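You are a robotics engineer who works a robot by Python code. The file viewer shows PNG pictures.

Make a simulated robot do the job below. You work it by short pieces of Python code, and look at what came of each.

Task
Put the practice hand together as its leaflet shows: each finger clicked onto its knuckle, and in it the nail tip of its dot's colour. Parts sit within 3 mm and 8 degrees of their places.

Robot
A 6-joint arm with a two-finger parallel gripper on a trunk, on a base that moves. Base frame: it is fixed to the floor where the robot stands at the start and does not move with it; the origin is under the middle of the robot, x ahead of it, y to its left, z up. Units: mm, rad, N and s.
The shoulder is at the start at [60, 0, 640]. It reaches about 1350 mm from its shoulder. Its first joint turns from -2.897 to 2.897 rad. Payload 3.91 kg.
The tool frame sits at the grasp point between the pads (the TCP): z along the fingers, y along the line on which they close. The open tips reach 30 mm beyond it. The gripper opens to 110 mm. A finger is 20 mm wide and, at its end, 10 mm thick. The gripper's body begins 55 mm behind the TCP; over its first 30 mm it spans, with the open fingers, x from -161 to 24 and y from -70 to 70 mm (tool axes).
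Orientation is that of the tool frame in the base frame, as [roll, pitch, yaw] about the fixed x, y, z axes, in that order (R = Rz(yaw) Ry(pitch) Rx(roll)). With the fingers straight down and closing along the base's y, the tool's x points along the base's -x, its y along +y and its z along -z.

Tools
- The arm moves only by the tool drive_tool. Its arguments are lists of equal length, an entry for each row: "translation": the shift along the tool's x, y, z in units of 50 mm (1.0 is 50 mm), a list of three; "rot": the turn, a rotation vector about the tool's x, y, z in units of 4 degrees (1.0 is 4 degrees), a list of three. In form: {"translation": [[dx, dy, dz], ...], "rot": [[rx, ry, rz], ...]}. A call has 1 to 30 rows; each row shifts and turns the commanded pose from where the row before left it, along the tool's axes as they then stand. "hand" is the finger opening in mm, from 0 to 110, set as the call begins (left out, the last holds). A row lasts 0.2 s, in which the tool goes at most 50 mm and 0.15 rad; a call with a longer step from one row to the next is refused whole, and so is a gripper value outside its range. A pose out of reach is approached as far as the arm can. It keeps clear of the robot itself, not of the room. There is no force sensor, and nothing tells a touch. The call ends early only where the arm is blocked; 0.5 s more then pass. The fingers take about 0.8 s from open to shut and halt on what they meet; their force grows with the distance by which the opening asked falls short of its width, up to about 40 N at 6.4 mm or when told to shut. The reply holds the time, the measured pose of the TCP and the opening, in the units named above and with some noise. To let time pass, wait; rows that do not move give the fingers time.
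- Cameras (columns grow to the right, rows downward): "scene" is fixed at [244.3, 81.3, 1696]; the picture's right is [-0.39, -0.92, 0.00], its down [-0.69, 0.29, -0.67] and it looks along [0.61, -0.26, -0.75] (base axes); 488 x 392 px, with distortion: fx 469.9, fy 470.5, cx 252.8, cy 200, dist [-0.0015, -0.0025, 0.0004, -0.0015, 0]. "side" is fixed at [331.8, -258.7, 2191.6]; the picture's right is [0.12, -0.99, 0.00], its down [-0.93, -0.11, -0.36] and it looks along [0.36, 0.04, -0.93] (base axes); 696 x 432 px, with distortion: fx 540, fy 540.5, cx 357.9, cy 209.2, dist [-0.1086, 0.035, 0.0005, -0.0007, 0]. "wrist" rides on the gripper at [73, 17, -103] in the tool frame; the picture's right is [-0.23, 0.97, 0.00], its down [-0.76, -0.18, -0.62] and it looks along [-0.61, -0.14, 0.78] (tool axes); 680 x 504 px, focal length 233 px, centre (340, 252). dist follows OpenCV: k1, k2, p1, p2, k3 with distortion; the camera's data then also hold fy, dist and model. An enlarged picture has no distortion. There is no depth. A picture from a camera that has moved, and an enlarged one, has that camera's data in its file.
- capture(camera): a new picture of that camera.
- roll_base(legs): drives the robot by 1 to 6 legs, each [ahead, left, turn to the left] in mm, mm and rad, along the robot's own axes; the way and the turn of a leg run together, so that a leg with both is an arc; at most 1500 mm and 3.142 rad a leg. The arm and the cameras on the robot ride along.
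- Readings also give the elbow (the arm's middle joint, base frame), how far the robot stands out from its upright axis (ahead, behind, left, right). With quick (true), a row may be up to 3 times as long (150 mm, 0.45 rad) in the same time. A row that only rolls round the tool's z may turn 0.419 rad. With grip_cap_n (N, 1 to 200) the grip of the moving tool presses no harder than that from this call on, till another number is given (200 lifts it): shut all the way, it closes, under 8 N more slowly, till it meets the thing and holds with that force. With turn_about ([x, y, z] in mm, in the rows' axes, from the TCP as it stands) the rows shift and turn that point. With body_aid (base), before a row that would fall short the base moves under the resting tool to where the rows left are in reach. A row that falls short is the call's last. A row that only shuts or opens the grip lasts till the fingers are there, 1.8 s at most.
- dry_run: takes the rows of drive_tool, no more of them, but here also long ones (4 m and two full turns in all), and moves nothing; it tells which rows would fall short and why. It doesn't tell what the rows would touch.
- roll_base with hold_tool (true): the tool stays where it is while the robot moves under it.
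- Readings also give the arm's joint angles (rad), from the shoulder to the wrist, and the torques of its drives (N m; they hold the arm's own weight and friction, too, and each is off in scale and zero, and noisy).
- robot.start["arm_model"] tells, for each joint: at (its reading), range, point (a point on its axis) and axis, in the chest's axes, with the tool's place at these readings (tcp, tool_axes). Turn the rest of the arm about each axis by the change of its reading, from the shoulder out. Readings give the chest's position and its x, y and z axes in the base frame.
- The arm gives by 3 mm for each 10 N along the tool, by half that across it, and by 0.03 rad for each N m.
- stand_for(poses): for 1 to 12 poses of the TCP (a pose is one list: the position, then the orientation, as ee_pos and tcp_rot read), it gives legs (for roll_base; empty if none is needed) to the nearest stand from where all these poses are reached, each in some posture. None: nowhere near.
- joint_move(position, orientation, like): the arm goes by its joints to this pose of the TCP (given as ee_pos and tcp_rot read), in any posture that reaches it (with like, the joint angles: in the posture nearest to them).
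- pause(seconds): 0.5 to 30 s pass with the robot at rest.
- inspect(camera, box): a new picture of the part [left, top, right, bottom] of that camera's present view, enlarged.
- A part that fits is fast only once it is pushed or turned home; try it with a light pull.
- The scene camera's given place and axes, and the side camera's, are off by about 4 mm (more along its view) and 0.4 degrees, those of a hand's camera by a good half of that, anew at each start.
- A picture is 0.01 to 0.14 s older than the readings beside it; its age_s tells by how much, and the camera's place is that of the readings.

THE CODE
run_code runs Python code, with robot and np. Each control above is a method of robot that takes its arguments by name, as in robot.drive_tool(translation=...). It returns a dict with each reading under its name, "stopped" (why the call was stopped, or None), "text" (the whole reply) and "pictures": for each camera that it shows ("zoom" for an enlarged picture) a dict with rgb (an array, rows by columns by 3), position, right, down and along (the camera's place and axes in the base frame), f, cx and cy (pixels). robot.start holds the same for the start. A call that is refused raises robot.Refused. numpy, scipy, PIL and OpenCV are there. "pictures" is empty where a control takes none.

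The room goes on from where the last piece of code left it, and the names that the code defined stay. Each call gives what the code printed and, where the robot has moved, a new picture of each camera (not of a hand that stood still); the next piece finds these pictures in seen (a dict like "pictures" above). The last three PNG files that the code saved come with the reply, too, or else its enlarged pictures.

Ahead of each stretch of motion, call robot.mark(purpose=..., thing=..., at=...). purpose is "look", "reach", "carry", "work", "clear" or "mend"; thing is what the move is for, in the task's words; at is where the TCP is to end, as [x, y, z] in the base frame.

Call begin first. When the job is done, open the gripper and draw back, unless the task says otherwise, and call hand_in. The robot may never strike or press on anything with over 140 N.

Request:
begin()

```text
The code runs in /workdir/runs/start0.
time: 0.0
ee_pos: [482.8, -346.2, 1129.3]
tcp_rot: [3.141, 0.0, -3.141]
width: 110.1
joint angles: [0.688, -0.072, 0.0, 1.541, 0.0, 1.672, -0.688]
joint torques: [0.25, -23.07, 0.14, -27.46, 0.27, 0.03, -0.1]
elbow: [64.1, -3.3, 1235.0]
robot x, y, heading: [-0.4, 2.3, -0.002]
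stands out: [646.0, 305.0, 305.0, 416.0]
chest position: [61.7, -0.1, 638.7]
chest axes: [[1.0, 0.0, -0.0023], [0.0, 1.0, 0.0011], [0.0023, -0.0011, 1.0]]
at 0 s; pictures: scene, wrist, side
```

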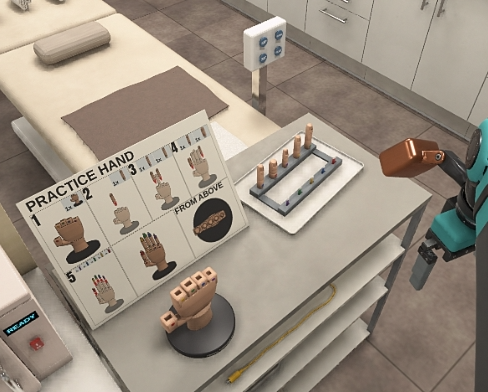

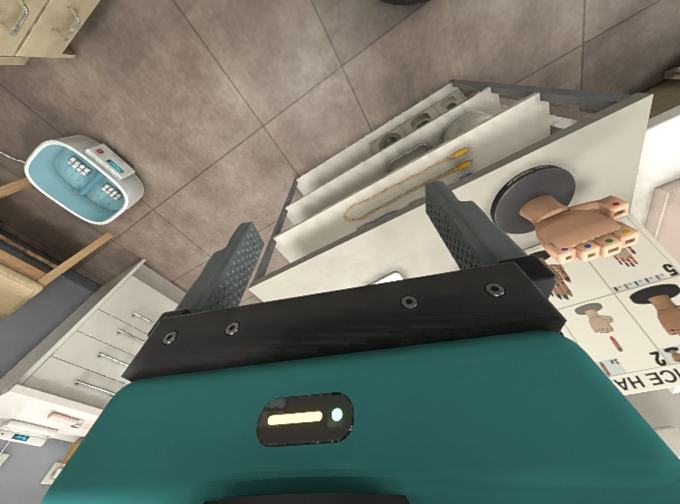

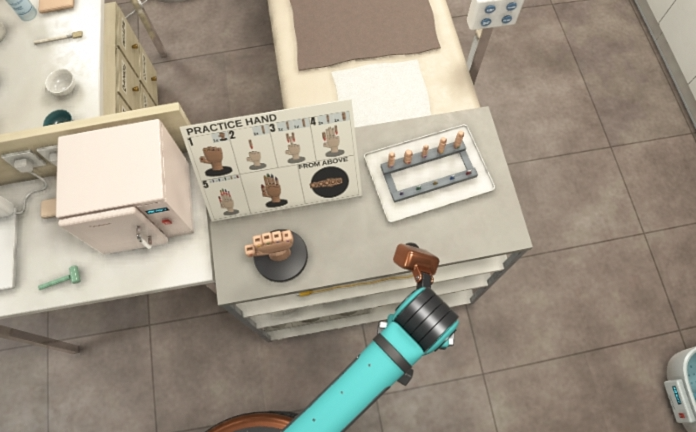

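```python
from PIL import Image
import json
print(robot.start.keys())
print(robot.start['arm_model'])
for k,v in robot.start['pictures'].items():
    print(k,{a:b for a,b in v.items() if a!='rgb'})
def zoom(cam,box,name):
    r=robot.inspect(camera=cam,box=box)
    p=r['pictures']['zoom']
    Image.fromarray(p['rgb']).save(name+'.png')
    print(name,p['rgb'].shape,{a:b for a,b in p.items() if a!='rgb'})
    return p
z1=zoom('scene',[10,100,260,340],'z1')
z2=zoom('side',[175,90,370,230],'z2')
z3=zoom('scene',[230,110,370,240],'z3')
```

```text
dict_keys(['stopped', 'text', 'time', 'ee_pos', 'tcp_rot', 'width', 'joint angles', 'joint torques', 'elbow', 'robot x, y, heading', 'stands out', 'chest position', 'chest axes', 'pictures', 'arm_model'])
{'at': [0.68749, -0.07156, 0.0, 1.5406, 0.0007, 1.6715, -0.68749], 'range': [[-2.86234, 2.86234], [-1.46608, 2.05949], [0.0, 0.0], [0.03491, 2.56563], [-2.86234, 2.86234], [-2.00713, 2.00713], [-3.00197, 3.00197]], 'point': [[-1.1, 0.5, -149.3], [-1.5, 0.7, 0.7], [-11.7, 8.9, 178.0], [0.1, -1.1, 595.3], [131.0, -108.5, 659.5], [417.0, -343.4, 698.2], [417.2, -343.5, 628.2]], 'axis': [[0.0023, -0.0011, -1.0], [0.6346, 0.7729, 0.0006], [0.0, 0.0, 0.0], [0.6346, 0.7729, 0.0006], [0.7686, -0.6312, 0.104], [0.6345, 0.7729, 0.0013], [0.0035, -0.0012, -1.0]], 'slides': [False, False, False, False, False, False, False], 'tcp': [417.7, -343.7, 493.2], 'tool_axes': [[-1.0, 0.0, -0.0035], [0.0, 1.0, -0.0012], [0.0035, -0.0012, -1.0]]}
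scene {'position': array([ 244.3,   81.3, 1696. ]), 'right': array([-0.3941, -0.9191,  0.    ]), 'down': array([-0.685 ,  0.2938, -0.6667]), 'along': array([ 0.6127, -0.2628, -0.7454]), 'f': 469.9, 'cx': 252.8, 'cy': 200.0, 'fy': 470.5, 'dist': array([-0.0015, -0.0025,  0.0004, -0.0015,  0.    ]), 'model': 'radial', 'age_s': 0.027}
wrist {'position': array([ 409.4, -329.1, 1233.5]), 'right': array([2.263e-01, 9.740e-01, 2.000e-04]), 'down': array([ 0.7625, -0.1773,  0.6222]), 'along': array([ 0.6061, -0.1406, -0.7829]), 'f': 232.6, 'cx': 340.0, 'cy': 252.0, 'age_s': 0.037}
side {'position': array([ 331.8, -258.7, 2191.6]), 'right': array([ 0.1208, -0.9927,  0.    ]), 'down': array([-0.9265, -0.1128, -0.3589]), 'along': array([ 0.3563,  0.0434, -0.9334]), 'f': 540.0, 'cx': 357.9, 'cy': 209.2, 'fy': 540.5, 'dist': array([-0.1086,  0.035 ,  0.0005, -0.0007,  0.    ]), 'model': 'radial', 'age_s': 0.016}
z1 (392, 488, 3) {'position': array([ 244.3,   81.3, 1696. ]), 'right': array([-0.3941, -0.9191,  0.    ]), 'down': array([-0.685 ,  0.2938, -0.6667]), 'along': array([ 0.6127, -0.2628, -0.7454]), 'f': 768.0, 'cx': 415.5, 'cy': 163.2, 'age_s': 0.027}
z2 (434, 696, 3) {'position': array([ 331.8, -258.7, 2191.6]), 'right': array([ 0.1208, -0.9927,  0.    ]), 'down': array([-0.9265, -0.1128, -0.3589]), 'along': array([ 0.3563,  0.0434, -0.9334]), 'f': 1649.2, 'cx': 613.4, 'cy': 370.0, 'age_s': 0.016}
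z3 (392, 488, 3) {'position': array([ 244.3,   81.3, 1696. ]), 'right': array([-0.3941, -0.9191,  0.    ]), 'down': array([-0.685 ,  0.2938, -0.6667]), 'along': array([ 0.6127, -0.2628, -0.7454]), 'f': 1415.8, 'cx': 101.4, 'cy': 271.1, 'age_s': 0.027}
at 0 s; pictures: z1.png, z2.png, z3.png
```

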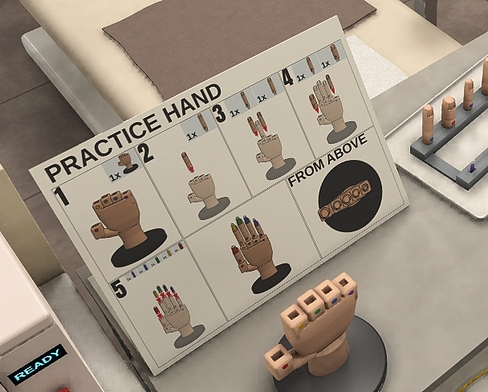

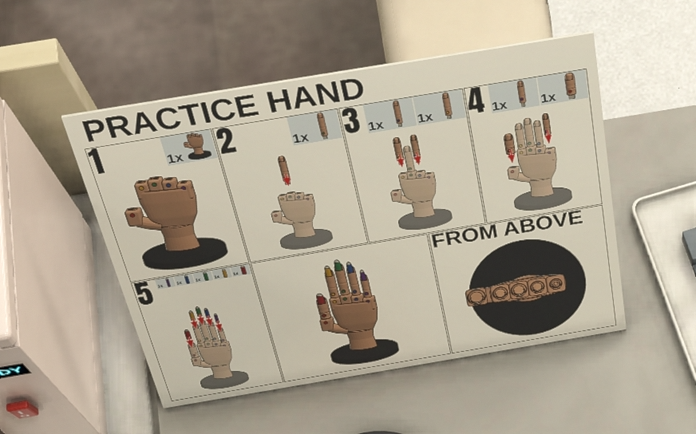

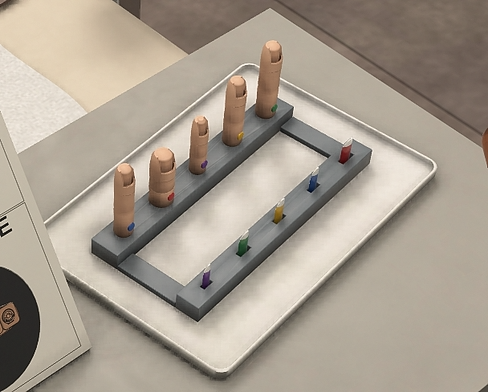

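```python
z=zoom('side',[195,115,275,175],'z1')
z=zoom('side',[270,105,355,170],'z2')
z=zoom('side',[195,165,295,220],'z3')
```

```text
z1 (434, 696, 3) {'position': array([ 331.8, -258.7, 2191.6]), 'right': array([ 0.1208, -0.9927,  0.    ]), 'down': array([-0.9265, -0.1128, -0.3589]), 'along': array([ 0.3563,  0.0434, -0.9334]), 'f': 3836.5, 'cx': 1229.3, 'cy': 677.6, 'age_s': 0.016}
z2 (434, 696, 3) {'position': array([ 331.8, -258.7, 2191.6]), 'right': array([ 0.1208, -0.9927,  0.    ]), 'down': array([-0.9265, -0.1128, -0.3589]), 'along': array([ 0.3563,  0.0434, -0.9334]), 'f': 3570.8, 'cx': 650.0, 'cy': 693.1, 'age_s': 0.016}
z3 (434, 696, 3) {'position': array([ 331.8, -258.7, 2191.6]), 'right': array([ 0.1208, -0.9927,  0.    ]), 'down': array([-0.9265, -0.1128, -0.3589]), 'along': array([ 0.3563,  0.0434, -0.9334]), 'f': 3699.3, 'cx': 1127.1, 'cy': 332.9, 'age_s': 0.016}
at 0 s; pictures: z1.png, z2.png, z3.png
```

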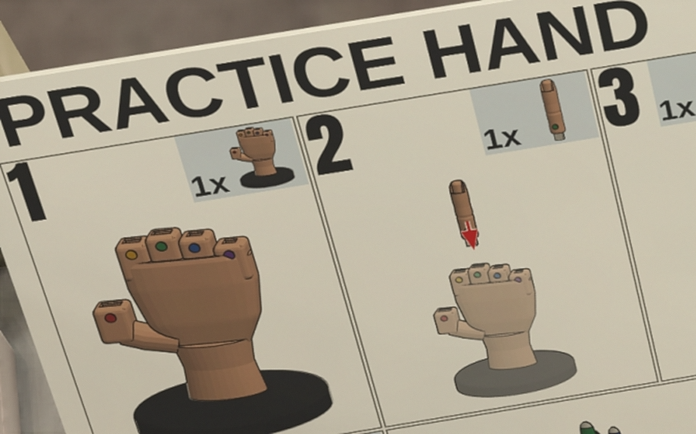

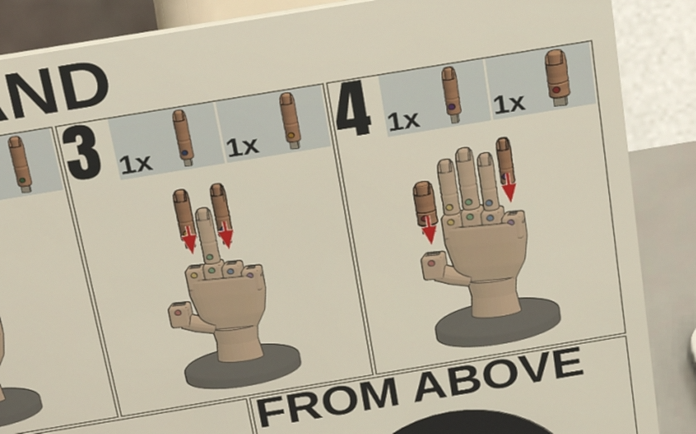

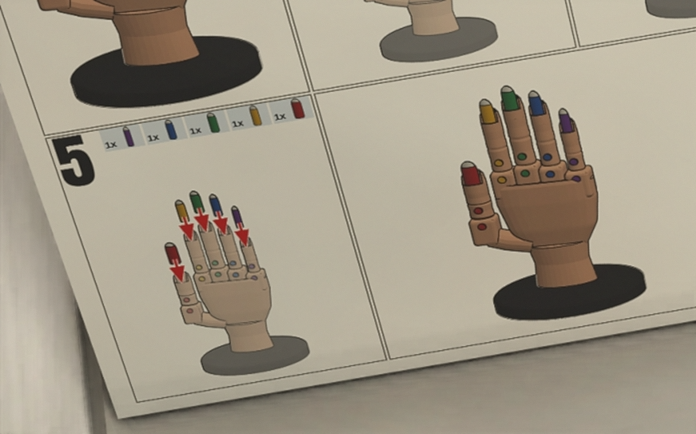

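```python
zh_sc=zoom('scene',[155,260,240,345],'z1')
zh_si=zoom('side',[235,220,325,285],'z2')
zr_si=zoom('side',[375,125,490,210],'z3')
```

```text
z1 (392, 488, 3) {'position': array([ 244.3,   81.3, 1696. ]), 'right': array([-0.3941, -0.9191,  0.    ]), 'down': array([-0.685 ,  0.2938, -0.6667]), 'along': array([ 0.6127, -0.2628, -0.7454]), 'f': 2167.7, 'cx': 498.6, 'cy': -276.4, 'age_s': 0.027}
z2 (434, 696, 3) {'position': array([ 331.8, -258.7, 2191.6]), 'right': array([ 0.1208, -0.9927,  0.    ]), 'down': array([-0.9265, -0.1128, -0.3589]), 'along': array([ 0.3563,  0.0434, -0.9334]), 'f': 3580.3, 'cx': 867.3, 'cy': -71.4, 'age_s': 0.016}
z3 (434, 696, 3) {'position': array([ 331.8, -258.7, 2191.6]), 'right': array([ 0.1208, -0.9927,  0.    ]), 'down': array([-0.9265, -0.1128, -0.3589]), 'along': array([ 0.3563,  0.0434, -0.9334]), 'f': 2733.6, 'cx': -33.2, 'cy': 430.1, 'age_s': 0.016}
at 0 s; pictures: z1.png, z2.png, z3.png
```

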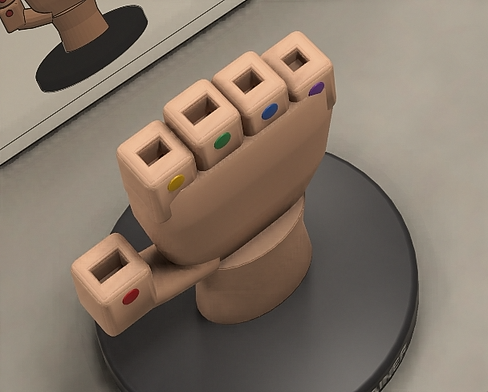

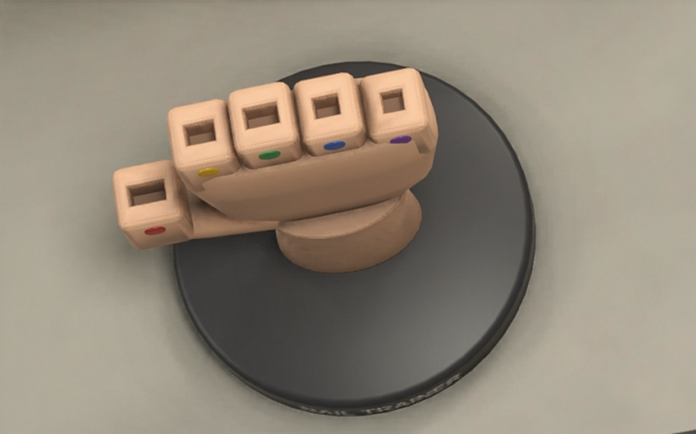

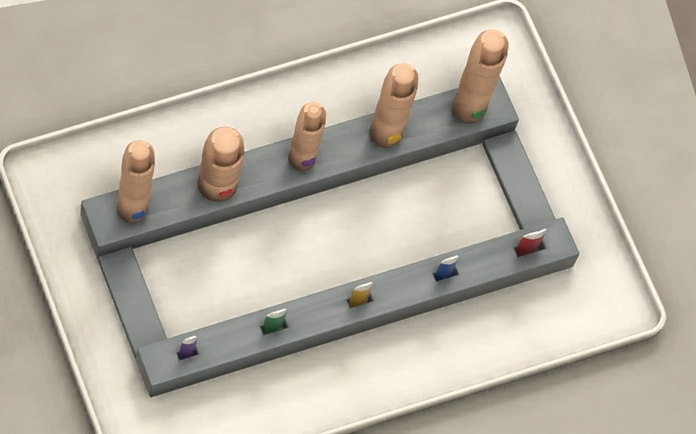

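```python
z=zoom('scene',[250,145,300,195],'z1')
z=zoom('scene',[282,118,332,168],'z2')
z=zoom('scene',[275,155,345,215],'z3')
```

```text
z1 (392, 488, 3) {'position': array([ 244.3,   81.3, 1696. ]), 'right': array([-0.3941, -0.9191,  0.    ]), 'down': array([-0.685 ,  0.2938, -0.6667]), 'along': array([ 0.6127, -0.2628, -0.7454]), 'f': 3685.5, 'cx': 69.4, 'cy': 430.9, 'age_s': 0.027}
z2 (392, 488, 3) {'position': array([ 244.3,   81.3, 1696. ]), 'right': array([-0.3941, -0.9191,  0.    ]), 'down': array([-0.685 ,  0.2938, -0.6667]), 'along': array([ 0.6127, -0.2628, -0.7454]), 'f': 3679.3, 'cx': -180.9, 'cy': 641.8, 'age_s': 0.027}
z3 (392, 488, 3) {'position': array([ 244.3,   81.3, 1696. ]), 'right': array([-0.3941, -0.9191,  0.    ]), 'down': array([-0.685 ,  0.2938, -0.6667]), 'along': array([ 0.6127, -0.2628, -0.7454]), 'f': 3068.7, 'cx': -129.7, 'cy': 293.8, 'age_s': 0.027}
at 0 s; pictures: z1.png, z2.png, z3.png
```

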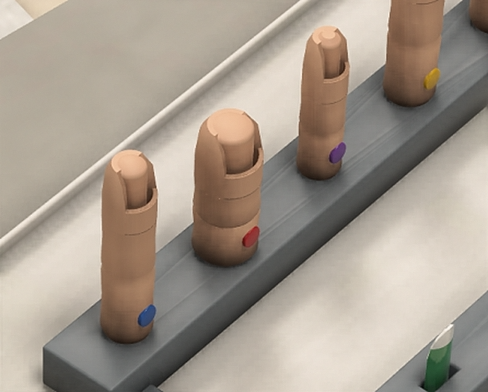

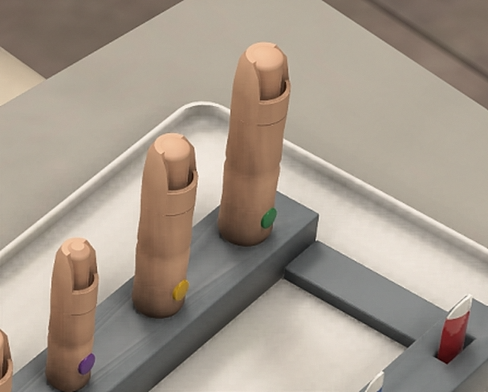

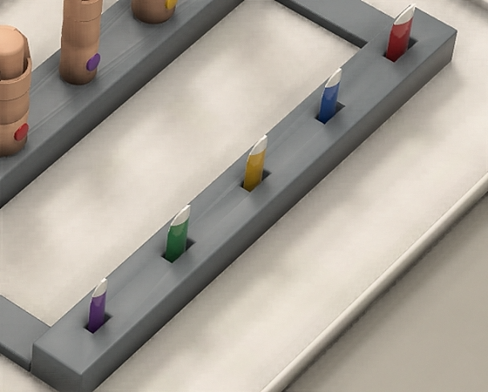

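```python
z=zoom('side',[380,135,440,175],'z1')
z=zoom('side',[390,165,480,205],'z2')
z=zoom('side',[295,155,360,205],'z3')
```

```text
z1 (434, 696, 3) {'position': array([ 331.8, -258.7, 2191.6]), 'right': array([ 0.1208, -0.9927,  0.    ]), 'down': array([-0.9265, -0.1128, -0.3589]), 'along': array([ 0.3563,  0.0434, -0.9334]), 'f': 5817.1, 'cx': -215.8, 'cy': 802.4, 'age_s': 0.016}
z2 (434, 696, 3) {'position': array([ 331.8, -258.7, 2191.6]), 'right': array([ 0.1208, -0.9927,  0.    ]), 'down': array([-0.9265, -0.1128, -0.3589]), 'along': array([ 0.3563,  0.0434, -0.9334]), 'f': 4137.2, 'cx': -245.9, 'cy': 403.5, 'age_s': 0.016}
z3 (434, 696, 3) {'position': array([ 331.8, -258.7, 2191.6]), 'right': array([ 0.1208, -0.9927,  0.    ]), 'down': array([-0.9265, -0.1128, -0.3589]), 'along': array([ 0.3563,  0.0434, -0.9334]), 'f': 4680.1, 'cx': 612.0, 'cy': 470.5, 'age_s': 0.016}
at 0 s; pictures: z1.png, z2.png, z3.png
```

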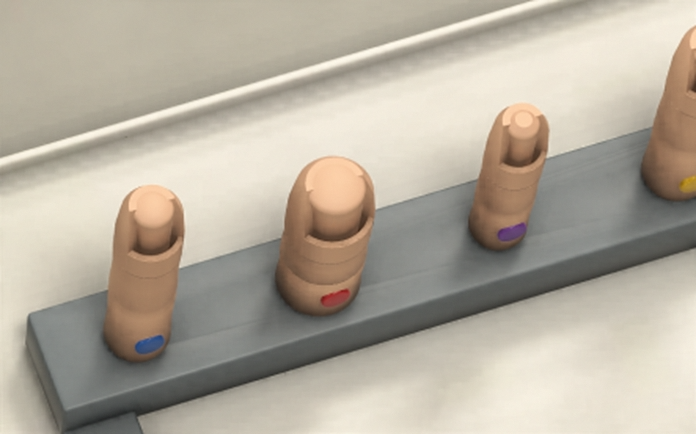

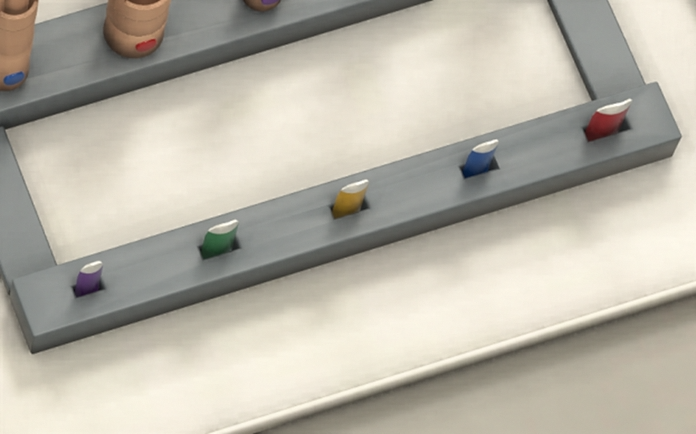

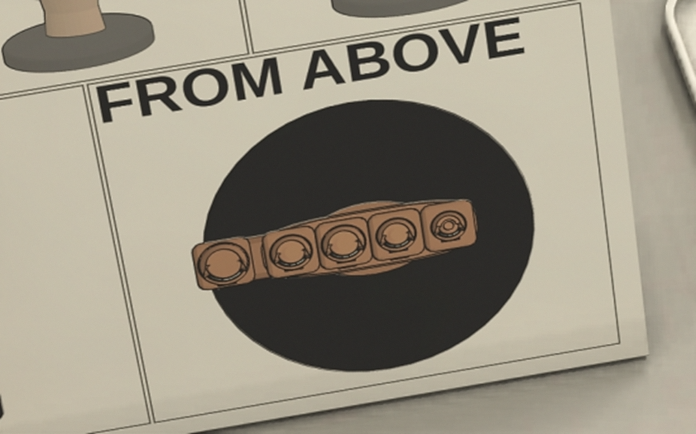

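```python
import cv2, pickle
from scipy.spatial.transform import Rotation as Rot
from scipy.optimize import least_squares
np.set_printoptions(precision=2,suppress=True,linewidth=160)
def ray(p,u,v):
    fy=p.get('fy',p['f'])
    x=(u-p['cx'])/p['f']; y=(v-p['cy'])/fy
    if 'dist' in p:
        K=np.array([[p['f'],0,p['cx']],[0,fy,p['cy']],[0,0,1]])
        x,y=cv2.undistortPoints(np.array([[[u,v]]],float),K,np.array(p['dist'],float))[0,0]
    d=p['right']*x+p['down']*y+p['along']
    return np.array(p['position'],float),d/np.linalg.norm(d)
def proj(p,X):
    X=np.asarray(X,float); d=X-p['position']
    x=d@p['right']/(d@p['along']); y=d@p['down']/(d@p['along'])
    if 'dist' in p:
        k1,k2,p1,p2,k3=p['dist']; r2=x*x+y*y; k=1+k1*r2+k2*r2*r2+k3*r2**3
        x,y=x*k+2*p1*x*y+p2*(r2+2*x*x), y*k+p1*(r2+2*y*y)+2*p2*x*y
    return np.stack([p['cx']+p['f']*x,p['cy']+p.get('fy',p['f'])*y],-1)
def tri(*obs):
    A=np.zeros((3,3));b=np.zeros(3);R=[]
    for p,u,v in obs:
        o,d=ray(p,u,v);M=np.eye(3)-np.outer(d,d);A+=M;b+=M@o;R.append((o,M))
    X=np.linalg.solve(A,b)
    return X,np.array([np.linalg.norm(M@(X-o)) for o,M in R])
def onz(p,u,v,z):
    o,d=ray(p,u,v);return o+d*(z-o[2])/d[2]
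S=robot.start['pictures']
print('sockets')
for n,a,b in [('red',(108,265),(146,192)),('yel',(154,152),(200,132)),('grn',(199,111),(260,116)),('blu',(247,80),(327,106)),('pur',(295,59),(392,100))]:
    print(n,*tri((zh_sc,*a),(zh_si,*b)))
print('finger tops')
for n,a,b in [('blu',(124,169),(139,149)),('red',(163,155),(224,139)),('pur',(200,119),(313,109)),('yel',(236,81),(402,73)),('grn',(273,46),(491,40))]:
    print(n,*tri((z3,*a),(zr_si,*b)))
print('dots')
for n,a,b in [('blu',(131,227),(138,215)),('red',(170,197),(226,193)),('pur',(204,165),(309,162)),('yel',(240,136),(394,139)),('grn',(274,109),(478,115))]:
    print(n,*tri((z3,*a),(zr_si,*b)))
print('nail tops')
for n,a,b in [('pur',(209,264),(190,339)),('grn',(246,231),(277,312)),('yel',(281,199),(364,285)),('blu',(316,168),(450,258)),('red',(349,140),(535,232))]:
    print(n,*tri((z3,*a),(zr_si,*b)))
print('leaflet')
for a,b in [((16,206),(180,128)),((205,110),(352,100)),((248,226),(361,197)),((94,330),(211,222))]:
    print(*tri((S['scene'],*a),(S['side'],*b)))
print('table corners')
for a,b in [((310,113),(488,107)),((433,194),(532,247))]:
    print(*tri((S['scene'],*a),(S['side'],*b)))
```

```text
sockets
red [687.83  58.86 903.17] [2.58 2.58]
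yel [697.43  30.42 956.83] [2.23 2.23]
grn [704.67   9.02 962.  ] [2.46 2.46]
blu [712.64 -13.44 958.57] [2.77 2.77]
pur [720.03 -35.28 950.31] [2.36 2.36]
finger tops
blu [1003.44 -267.53  885.5 ] [3.2 3.2]
red [1024.94 -313.11  865.66] [2.87 2.87]
pur [1046.11 -358.62  872.29] [3.67 3.67]
yel [1068.53 -403.97  882.07] [3.73 3.73]
grn [1088.58 -449.58  891.74] [3.24 3.24]
dots
blu [ 995.17 -271.41  822.75] [3.43 3.43]
red [1016.09 -318.38  820.51] [3.96 3.96]
pur [1040.64 -362.93  820.54] [3.72 3.72]
yel [1060.29 -408.86  821.84] [3.99 3.99]
grn [1081.74 -454.97  820.61] [3.97 3.97]
nail tops
pur [ 917.52 -306.2   839.4 ] [3.62 3.62]
grn [ 939.52 -351.4   838.24] [3.69 3.69]
yel [ 962.15 -396.88  836.71] [4.05 4.05]
blu [ 983.47 -442.33  837.22] [3.84 3.84]
red [1005.76 -488.13  834.65] [3.6 3.6]
leaflet
[ 924.91  251.64 1054.4 ] [2.8 2.8]
[1050.46 -154.08 1057.43] [3.74 3.74]
[ 906.11 -194.59  795.45] [5.04 5.04]
[775.72 202.77 806.44] [1.72 1.72]
table corners
[1244.57 -542.86  793.28] [3.02 3.02]
[ 815.89 -677.72  794.91] [3.34 3.34]
at 0 s; pictures: none, as the robot has not moved
```

```python
g1=zoom('scene',[365,110,488,300],'z1')
g2=zoom('side',[360,230,490,390],'z2')
g3=zoom('wrist',[150,160,570,400],'z3')
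```

```text
z1 (392, 488, 3) {'position': array([ 244.3,   81.3, 1696. ]), 'right': array([-0.39, -0.92,  0.  ]), 'down': array([-0.69,  0.29, -0.67]), 'along': array([ 0.61, -0.26, -0.75]), 'f': 967.6, 'cx': -35.7, 'cy': 185.6, 'age_s': 0.027}
z2 (434, 696, 3) {'position': array([ 331.8, -258.7, 2191.6]), 'right': array([ 0.12, -0.99,  0.  ]), 'down': array([-0.93, -0.11, -0.36]), 'along': array([ 0.36,  0.04, -0.93]), 'f': 1437.1, 'cx': 165.9, 'cy': -55.5, 'age_s': 0.016}
z3 (504, 680, 3) {'position': array([ 409.4, -329.1, 1233.5]), 'right': array([0.23, 0.97, 0.  ]), 'down': array([ 0.76, -0.18,  0.62]), 'along': array([ 0.61, -0.14, -0.78]), 'f': 376.6, 'cx': 307.6, 'cy': 206.7, 'age_s': 0.037}
at 0 s; pictures: z1.png, z2.png, z3.png
```

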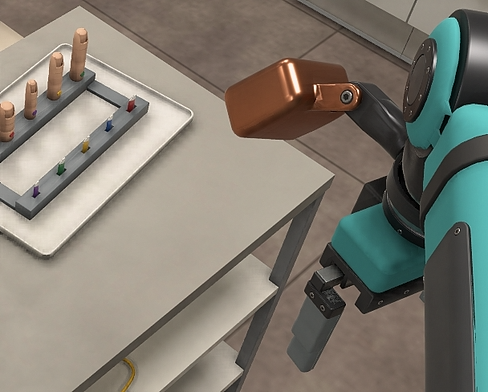

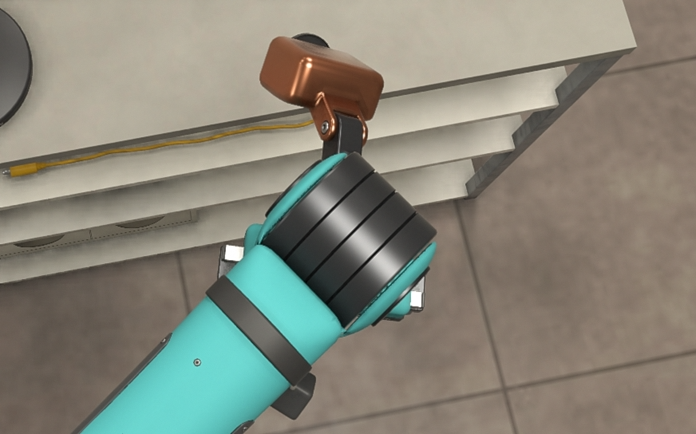

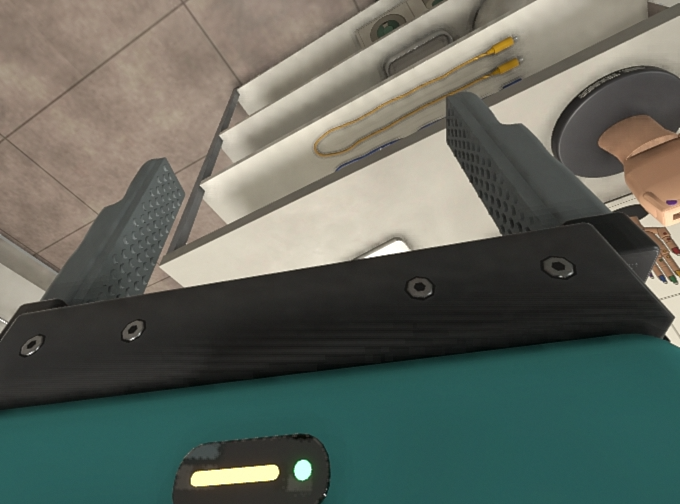

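```python
np.set_printoptions(precision=4,suppress=True,linewidth=160)
for i in range(5):
    r=robot.capture(camera='wrist')
    p=r['pictures']['wrist']
    print({k:v for k,v in r.items() if k not in('pictures','text')} if i==0 else (r.get('ee_pos'),r.get('tcp_rot')), p['position'],p['along'],p['right'])
print(r['text'])
np.set_printoptions(precision=2,suppress=True,linewidth=160)
print('table front', onz(S['side'],217,304,794), onz(S['side'],532,247,794), onz(S['scene'],433,194,794), onz(S['scene'],200,390,794))
l1=zoom('scene',[180,95,280,240],'z1')
l2=zoom('side',[320,90,400,210],'z2')
```

```text
{'stopped': None, 'taken': ''} [ 409.4 -329.1 1233.5] [ 0.6061 -0.1406 -0.7829] [0.2263 0.974  0.0002]
(None, None) [ 409.4 -329.1 1233.5] [ 0.6061 -0.1406 -0.7829] [0.2263 0.974  0.0002]
(None, None) [ 409.4 -329.1 1233.5] [ 0.6061 -0.1406 -0.7829] [0.2263 0.974  0.0002]
(None, None) [ 409.4 -329.1 1233.5] [ 0.6061 -0.1406 -0.7829] [0.2263 0.974  0.0002]
(None, None) [ 409.4 -329.1 1233.5] [ 0.6061 -0.1406 -0.7829] [0.2263 0.974  0.0002]
taken
table front [556.61 140.83 794.  ] [ 813.12 -679.41  794.  ] [ 819.71 -677.35  794.  ] [582.5   44.66 794.  ]
z1 (392, 488, 3) {'position': array([ 244.3,   81.3, 1696. ]), 'right': array([-0.39, -0.92,  0.  ]), 'down': array([-0.69,  0.29, -0.67]), 'along': array([ 0.61, -0.26, -0.75]), 'f': 1270.3, 'cx': 305.4, 'cy': 283.5, 'age_s': 0.027}
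z2 (434, 696, 3) {'position': array([ 331.8, -258.7, 2191.6]), 'right': array([ 0.12, -0.99,  0.  ]), 'down': array([-0.93, -0.11, -0.36]), 'along': array([ 0.36,  0.04, -0.93]), 'f': 1943.3, 'cx': 340.2, 'cy': 431.3, 'age_s': 0.016}
at 0 s; pictures: z1.png, z2.png
```

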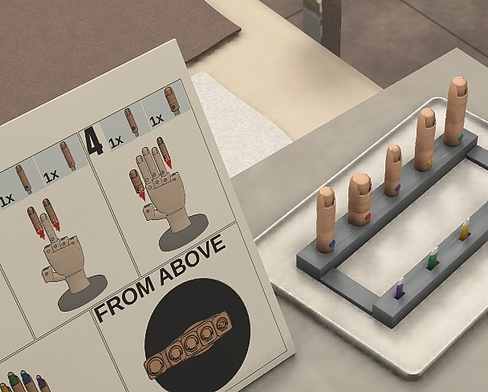

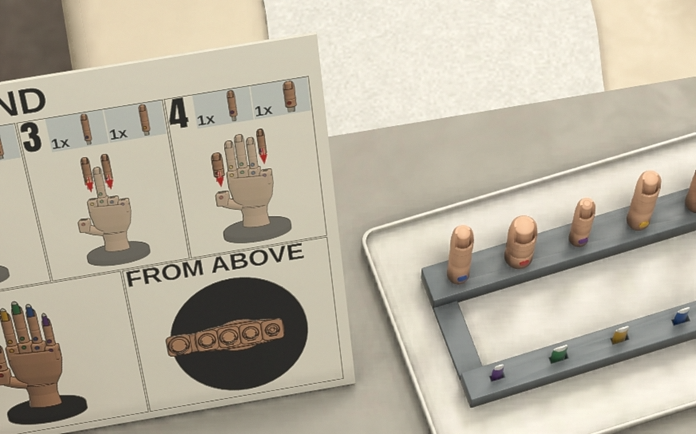

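```python
def zq(cam,box):
    return robot.inspect(camera=cam,box=box)['pictures']['zoom']
def zat(cam,X,w,ref=None):
    p=ref if ref is not None else S[cam]
    u,v=proj(p,X); H,W=p['rgb'].shape[:2]; h=w*H/W
    b=[u-w/2,v-h/2,u+w/2,v+h/2]
    dx=max(0,-b[0])-max(0,b[2]-W); dy=max(0,-b[1])-max(0,b[3]-H)
    return zq(cam,[int(round(b[0]+dx)),int(round(b[1]+dy)),int(round(b[2]+dx)),int(round(b[3]+dy))])
def show(p,name,crop=None,s=2,pts=None,lines=None,grid=20,gam=1.0):
    im=p['rgb']; H,W=im.shape[:2]
    if crop is None: crop=[0,0,W,H]
    x0,y0,x1,y1=[int(c) for c in crop]; x0=max(x0,0);y0=max(y0,0);x1=min(x1,W);y1=min(y1,H)
    c=cv2.resize(im[y0:y1,x0:x1],None,fx=s,fy=s,interpolation=cv2.INTER_CUBIC)
    if gam!=1: c=(255*(c/255.)**gam).astype(np.uint8)
    c=np.ascontiguousarray(c)
    T=lambda u,v:(int(round(((u-x0)*s-0.5)*16)),int(round(((v-y0)*s-0.5)*16)))
    if grid:
        for u in range((x0//grid+1)*grid,x1,grid):
            cv2.line(c,(int((u-x0)*s),0),(int((u-x0)*s),8),(0,255,255),1); cv2.putText(c,str(u),(int((u-x0)*s)-12,20),0,0.35,(0,255,255),1)
        for v in range((y0//grid+1)*grid,y1,grid):
            cv2.line(c,(0,int((v-y0)*s)),(8,int((v-y0)*s)),(0,255,255),1); cv2.putText(c,str(v),(10,int((v-y0)*s)+4),0,0.35,(0,255,255),1)
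    for L in (lines or []):
        L=np.asarray(L)
        for a,b in zip(L[:-1],L[1:]): cv2.line(c,T(*a),T(*b),(0,255,0),1,cv2.LINE_AA,4)
    for q in (pts if pts is not None else []): cv2.circle(c,T(*q),32,(255,0,255),-1,cv2.LINE_AA,4)
    if name: Image.fromarray(c).save(name+'.png')
    return c
Z={}
Z['h_sc']=zat('scene',[702,12,935],76); Z['h_si']=zat('side',[702,12,935],80)
Z['r_sc1']=zat('scene',[985,-310,825],80); Z['r_sc2']=zat('scene',[1040,-430,840],80)
Z['r_si']=zat('side',[1005,-378,835],112)
show(Z['h_sc'],'a',s=2.5,crop=[40,20,440,380]); show(Z['h_si'],'b',s=2.5,crop=[110,80,590,340])
```

```text
at 0 s; pictures: a.png, b.png
```

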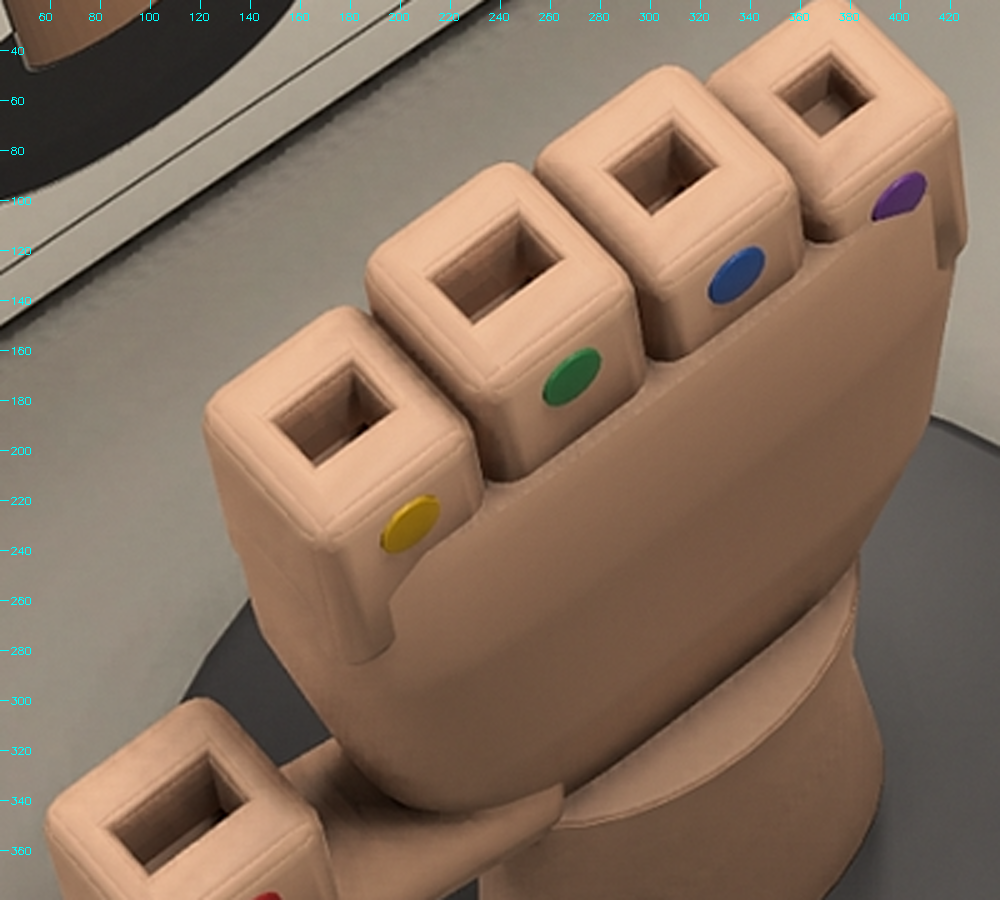

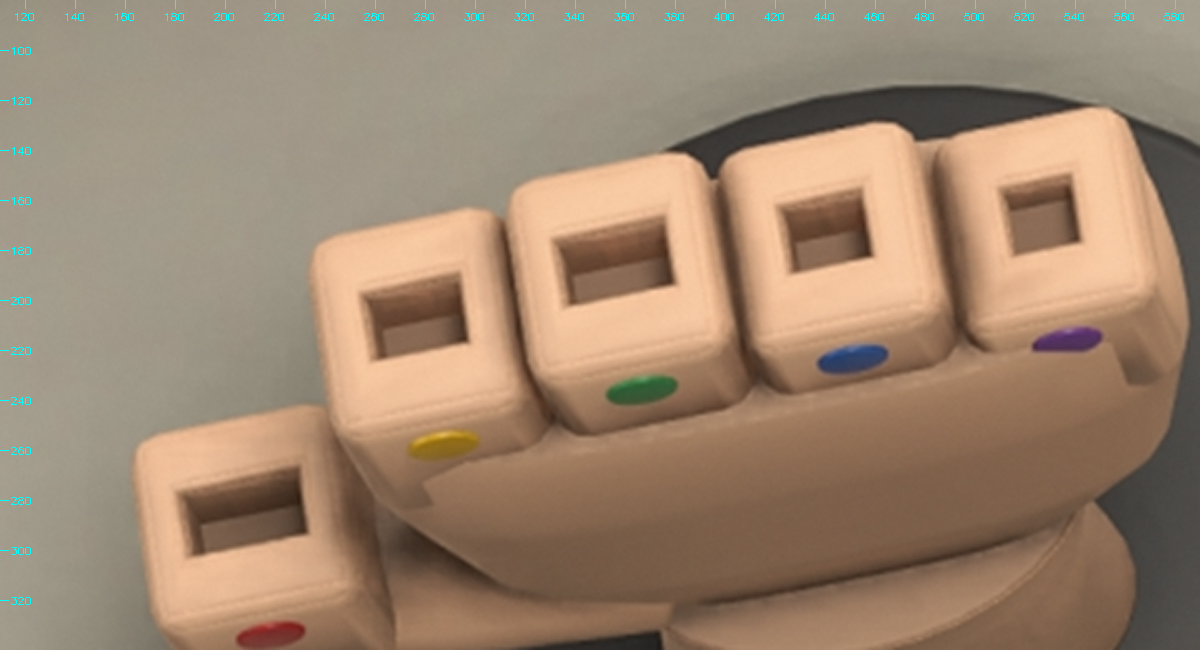

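```python
show(Z['r_sc1'],'a',s=2.5); show(Z['r_sc2'],'b',s=2.5); show(Z['r_si'],'c',s=2)
```

```text
at 0 s; pictures: a.png, b.png, c.png
```

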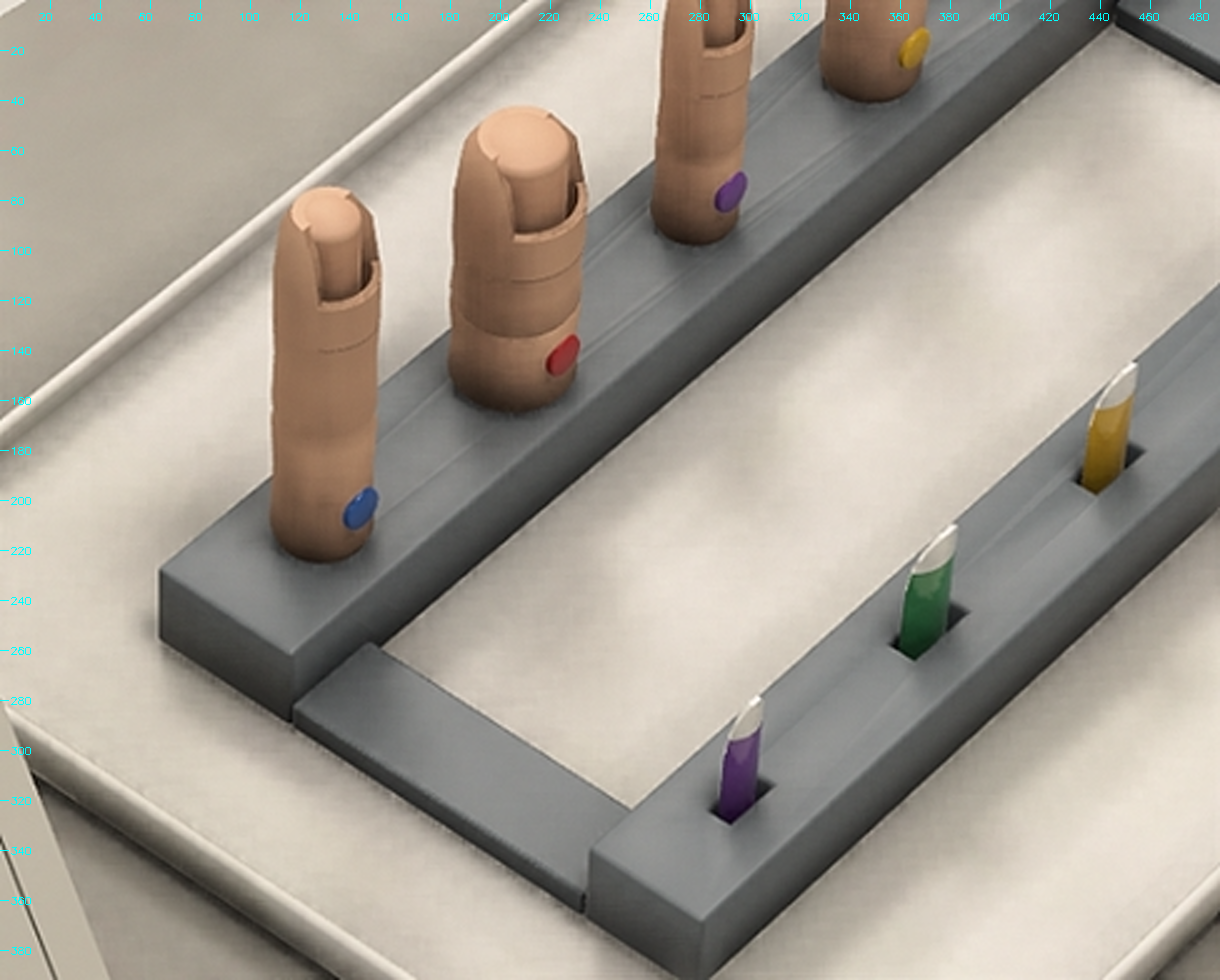

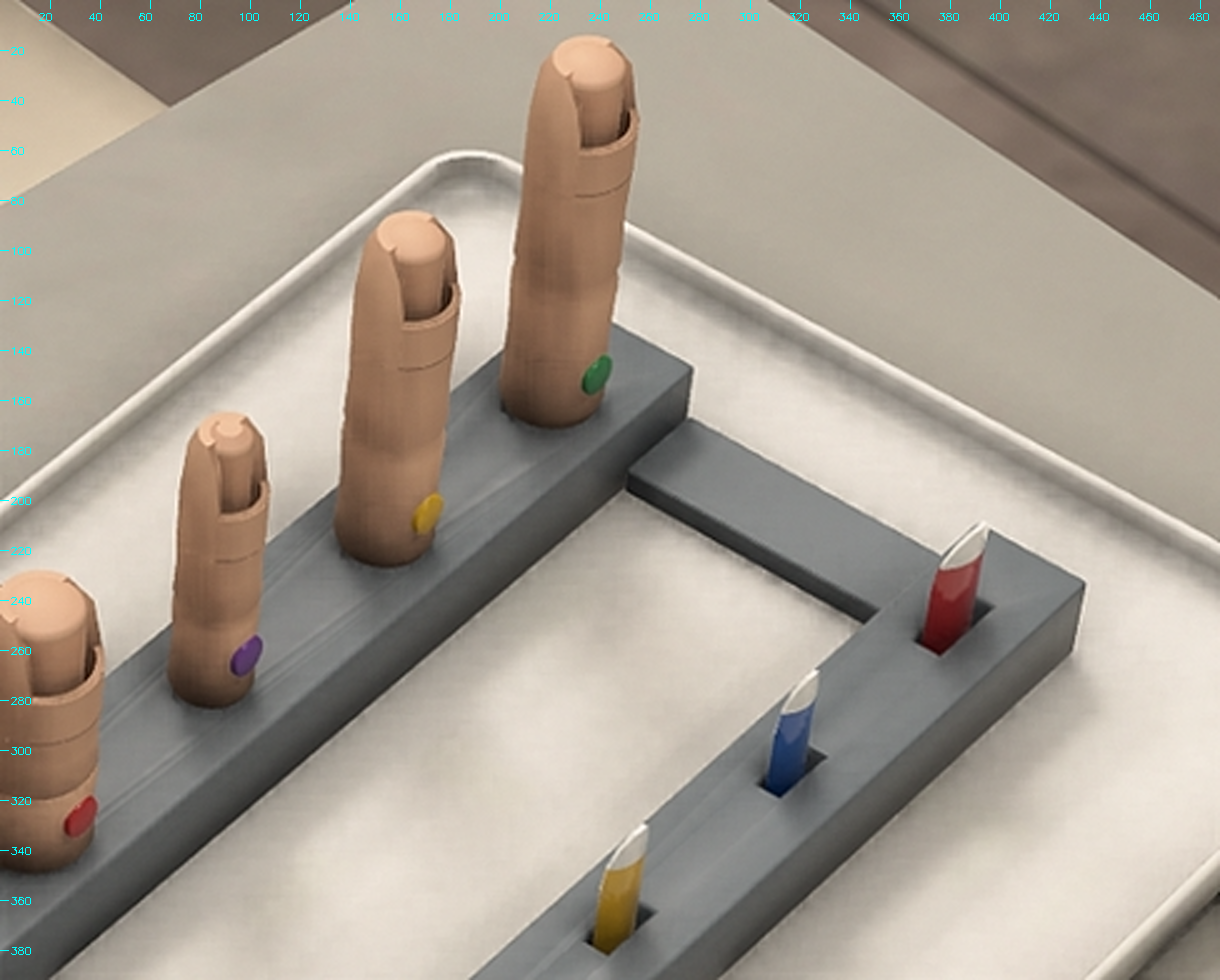

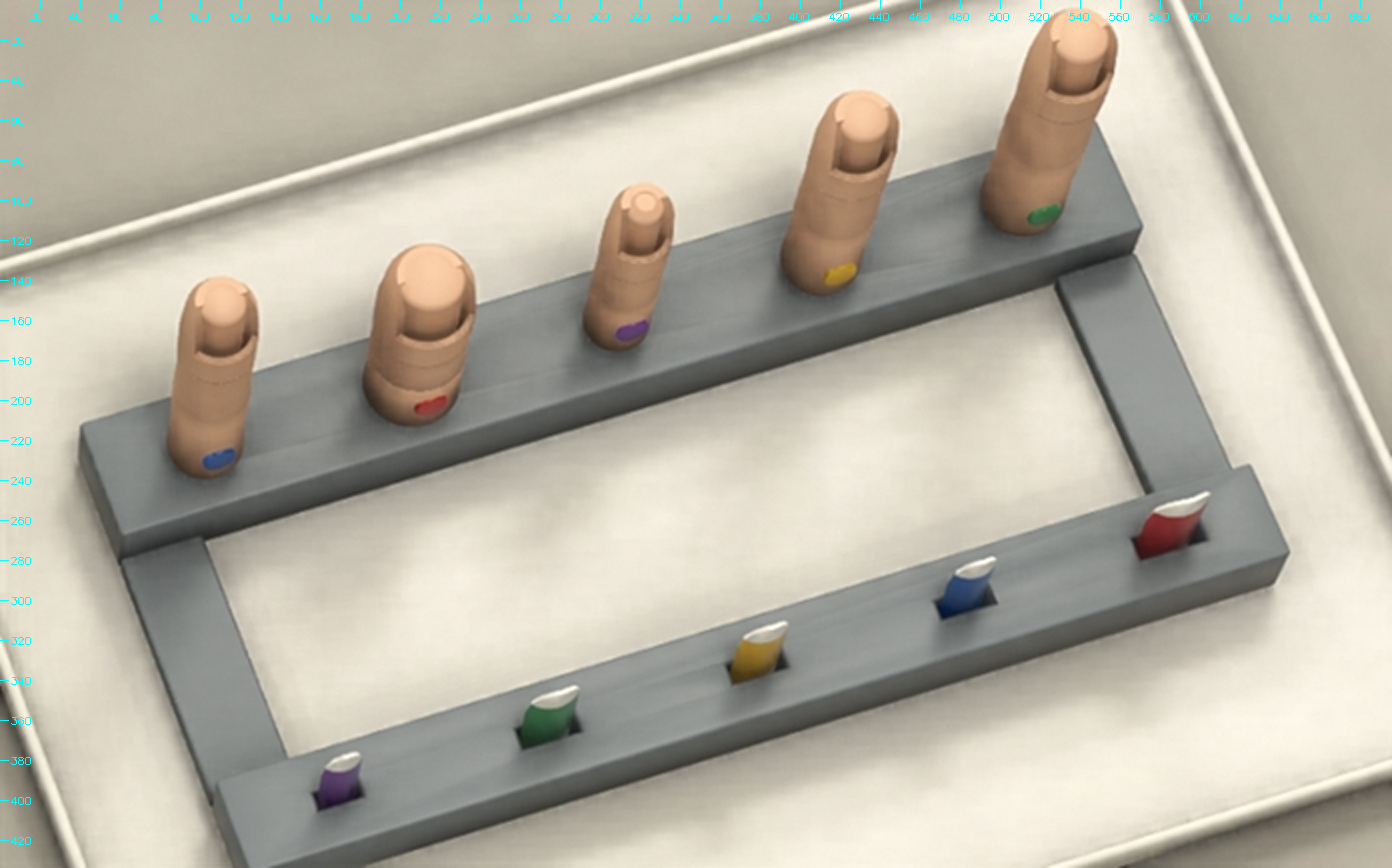

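```python
COL=['red','yel','grn','blu','pur']
FSL={'blu':100,'red':50,'pur':0,'yel':-50,'grn':-100}   # along-row (left +) slot of fingers
NSL={'pur':100,'grn':50,'yel':0,'blu':-50,'red':-100}
P0=dict(hx=704.,hy=9.,hth=0.328,sd=11.,rx=1046.,ry=-358.,rth=0.437,rz=812.,L=250.,W=32.,D=95.,W2=26.,rz2=812.,nd=6.,pitch=1.0)
for c,a,z,w in zip(COL,[53,23,0,-23,-47],[903,957,962,958,950],[14,12,13,10,9]):
    P0['a_'+c]=float(a);P0['z_'+c]=float(z);P0['w_'+c]=float(w);P0['nw_'+c]=13.;P0['dr_'+c]=9.
P0['dz']=9.
del P0['a_grn']
for cam in ['scene','side','wrist']:
    for i in range(6): P0[f'{cam}{i}']=0.
PRI={}
for cam in ['scene','side','wrist']:
    k=0.6 if cam=='wrist' else 1
    for i in range(3): PRI[f'{cam}{i}']=(0,k*(3 if i<2 else 5)); PRI[f'{cam}{i+3}']=(0,k*0.005)
def fr(x,y,th): return np.array([x,y,0]),np.array([np.cos(th),np.sin(th),0]),np.array([-np.sin(th),np.cos(th),0])
EZ=np.array([0,0,1.])
def Hp(P,n,l,z): o,N,Lf=fr(P['hx'],P['hy'],P['hth']); return o+n*N+l*Lf+z*EZ
def Rp(P,n,l,z): o,N,Lf=fr(P['rx'],P['ry'],P['rth']); return o+n*N+l*Lf+z*EZ
SG={'BL':(1,1),'BR':(1,-1),'FR':(-1,-1),'FL':(-1,1),'C':(0,0)}
def pt(P,name):
    t=name.split('.')
    if t[0]=='sock': s=SG[t[2]];c=t[1]; return Hp(P,s[0]*P['sd']/2,P.get('a_'+c,0)+s[1]*P['w_'+c]/2,P['z_'+c])
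    if t[0]=='fbar': s=SG[t[1]]; return Rp(P,s[0]*P['W']/2,s[1]*P['L']/2,P['rz'])
    if t[0]=='nbar': s=SG[t[1]]; return Rp(P,-P['D']+s[0]*P['W2']/2,s[1]*P['L']/2,P['rz2'])
    if t[0]=='slot': s=SG[t[2]];c=t[1]; return Rp(P,-P['D']+P.get('no',0)+s[0]*P['nd']/2,NSL[c]*P['pitch']+s[1]*P['nw_'+c]/2,P['rz2'])
    if t[0]=='dot': c=t[1]; return Rp(P,-P['dr_'+c],FSL[c]*P['pitch'],P['rz']+P['dz'])
    if t[0]=='free': return np.array([P[name+k] for k in 'xyz'])
def cor(P,cam,p):
    A=np.stack([p['right'],p['down'],p['along']],1)
    U,_,Vt=np.linalg.svd(A);A=U@Vt
    e=np.array([P[f'{cam}{i}'] for i in range(6)])
    B=A@Rot.from_rotvec(e[3:]).as_matrix()
    q=dict(p);q['position']=p['position']+A@e[:3];q['right'],q['down'],q['along']=B.T
    return q
OBS=[]
def add(cam,p,s,org,d,sig=0.6):
    for k,(X,Y) in d.items(): OBS.append((cam,p,k,org[0]+X/s,org[1]+Y/s,sig))
def socks(d): return {f'sock.{c}.{k}':q for c,v in d.items() for k,q in zip(['BL','BR','FR','FL'],v) if q}
def slots(d): return {f'slot.{c}.{k}':q for c,v in d.items() for k,q in zip(['BL','FL','FR','BR'],v) if q}
add('scene',Z['h_sc'],2.5,(40,20),socks({'red':[(104,829),(213,752),(250,798),(148,875)],'yel':[(270,421),(355,358),(398,407),(316,467)],'grn':[(427,280),(521,211),(565,257),(473,324)],'blu':[(607,171),(675,118),(721,165),(652,215)],'pur':[(774,95),(832,51),(879,95),(822,138)]}))
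add('side',Z['h_si'],2.5,(110,80),socks({'red':[(175,491),(302,465),(309,534),(190,556)],'yel':[(359,292),(461,271),(469,342),(373,361)],'grn':[(552,238),(668,214),(677,285),(567,307)],'blu':[(777,204),(865,186),(875,257),(792,275)],'pur':[(998,186),(1074,172),(1082,241),(1013,255)]}))
add('scene',Z['r_sc1'],2.5,(0,0),{'fbar.BL':(160,570),'fbar.FL':(293,655),'nbar.BL':(590,850),'nbar.FL':(705,921),'dot.blu':(361,508),'dot.red':(564,355),'dot.pur':(731,191),'dot.yel':(914,48),**slots({'pur':[(709,810),(731,824),(776,785)],'grn':[(891,647),(914,661),(971,612)],'yel':[(1073,481),(1096,494),(1147,452)]})})
add('scene',Z['r_sc2'],2.5,(0,0),{'fbar.FR':(693,370),'nbar.FR':(1085,584),'dot.red':(81,816),'dot.pur':(247,655),'dot.yel':(428,514),'dot.grn':(597,374),**slots({'yel':[(584,942),(607,955),(658,913)],'blu':[(757,785),(779,798),(828,758)],'red':[(915,643),(939,657),(997,607)]})})
add('side',Z['r_si'],2,(0,0),{'fbar.BL':(82,425),'fbar.FL':(122,537),'fbar.FR':(1142,227),'nbar.BL':(217,784),'nbar.BR':(1250,464),'nbar.FR':(1289,551),'dot.blu':(219,459),'dot.red':(431,405),'dot.pur':(632,331),'dot.yel':(840,274),'dot.grn':(1044,214),**slots({'pur':[(312,792),(319,811),(366,797)],'grn':[(515,730),(523,750),(583,731)],'yel':[(725,665),(733,685),(790,667)],'blu':[(934,600),(943,620),(998,602)],'red':[(1131,539),(1140,560),(1210,538)]})})
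P0['no']=0.
EXTRA=[]
def fit(Pin,verbose=True):
    keys=list(Pin)
    def res(x):
        P=dict(zip(keys,x));r=[];cc={}
        for cam,p,k,u,v,sig in OBS:
            if id(p) not in cc: cc[id(p)]=cor(P,cam,p)
            r.extend((proj(cc[id(p)],pt(P,k))-[u,v])/sig)
        for k,(m,s) in PRI.items(): r.append((P[k]-m)/s)
        for f in EXTRA: r.extend(f(P))
        return np.array(r)
    s=least_squares(res,[Pin[k] for k in keys],x_scale='jac',loss='soft_l1',f_scale=2)
    P=dict(zip(keys,s.x)); C=np.linalg.pinv(s.jac.T@s.jac); sd=dict(zip(keys,np.sqrt(np.diag(C))))
    r=s.fun[:2*len(OBS)].reshape(-1,2)
    if verbose:
        print('rms',np.sqrt((r**2).mean()))
        for o,e in zip(OBS,r):
            if np.abs(e).max()>2.5: print('  big',o[0],o[2],e*o[5])
        print(', '.join(f'{k}={P[k]:.4f}±{sd[k]:.4f}' if (k[-1] in '345' and k[:-1] in('scene','side','wrist')) or k in('hth','rth','pitch') else f'{k}={P[k]:.2f}±{sd[k]:.2f}' for k in keys))
    return P
P=fit(P0)
```

```text
rms 0.7986071249960409
  big scene sock.red.BR [-1.87 -0.66]
hx=699.32±5.02, hy=3.53±3.80, hth=0.3375±0.0047, sd=8.19±0.10, rx=1036.01±7.98, ry=-360.29±6.05, rth=0.4444±0.0039, rz=828.15±11.26, L=248.82±2.50, W=29.12±0.39, D=89.61±0.91, W2=22.93±0.34, rz2=828.22±11.15, nd=5.06±0.12, pitch=1.0000±0.0101, a_red=52.15±0.51, z_red=916.80±10.28, w_red=14.28±0.21, nw_red=17.27±0.33, dr_red=10.72±0.26, a_yel=22.95±0.23, z_yel=970.46±9.60, w_yel=11.20±0.17, nw_yel=13.91±0.26, dr_yel=8.78±0.27, z_grn=975.25±9.50, w_grn=12.75±0.18, nw_grn=14.65±0.30, dr_grn=9.16±0.31, a_blu=-23.01±0.24, z_blu=971.32±9.51, w_blu=9.72±0.16, nw_blu=13.44±0.33, dr_blu=8.30±0.28, a_pur=-45.90±0.44, z_pur=962.48±9.56, w_pur=8.37±0.16, nw_pur=11.13±0.28, dr_pur=7.27±0.26, dz=11.72±0.30, scene0=-0.40±2.57, scene1=-0.33±2.83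, scene2=0.62±3.72, scene3=0.0031±0.0028, scene4=0.0080±0.0033, scene5=-0.0028±0.0032, side0=0.15±2.73, side1=0.53±2.54, side2=-0.39±4.37, side3=0.0011±0.0026, side4=0.0001±0.0033, side5=-0.0031±0.0036, wrist0=-0.00±1.80, wrist1=0.00±1.80, wrist2=0.00±3.00, wrist3=0.0000±0.0030, wrist4=0.0000±0.0030, wrist5=0.0000±0.0030, no=0.03±0.14
at 0 s; pictures: none, as the robot has not moved
```

```python
Z['h_w0']=zq('wrist',[545,180,655,262])
Z['padR0']=zq('wrist',[400,170,512,253])
Z['padL0']=zq('wrist',[175,210,287,293])
show(Z['h_w0'],'a',s=2); show(Z['padR0'],'b',s=1.5,gam=0.7); show(Z['padL0'],'c',s=1.5,gam=0.7)
```

```text
at 0 s; pictures: a.png, b.png, c.png
```

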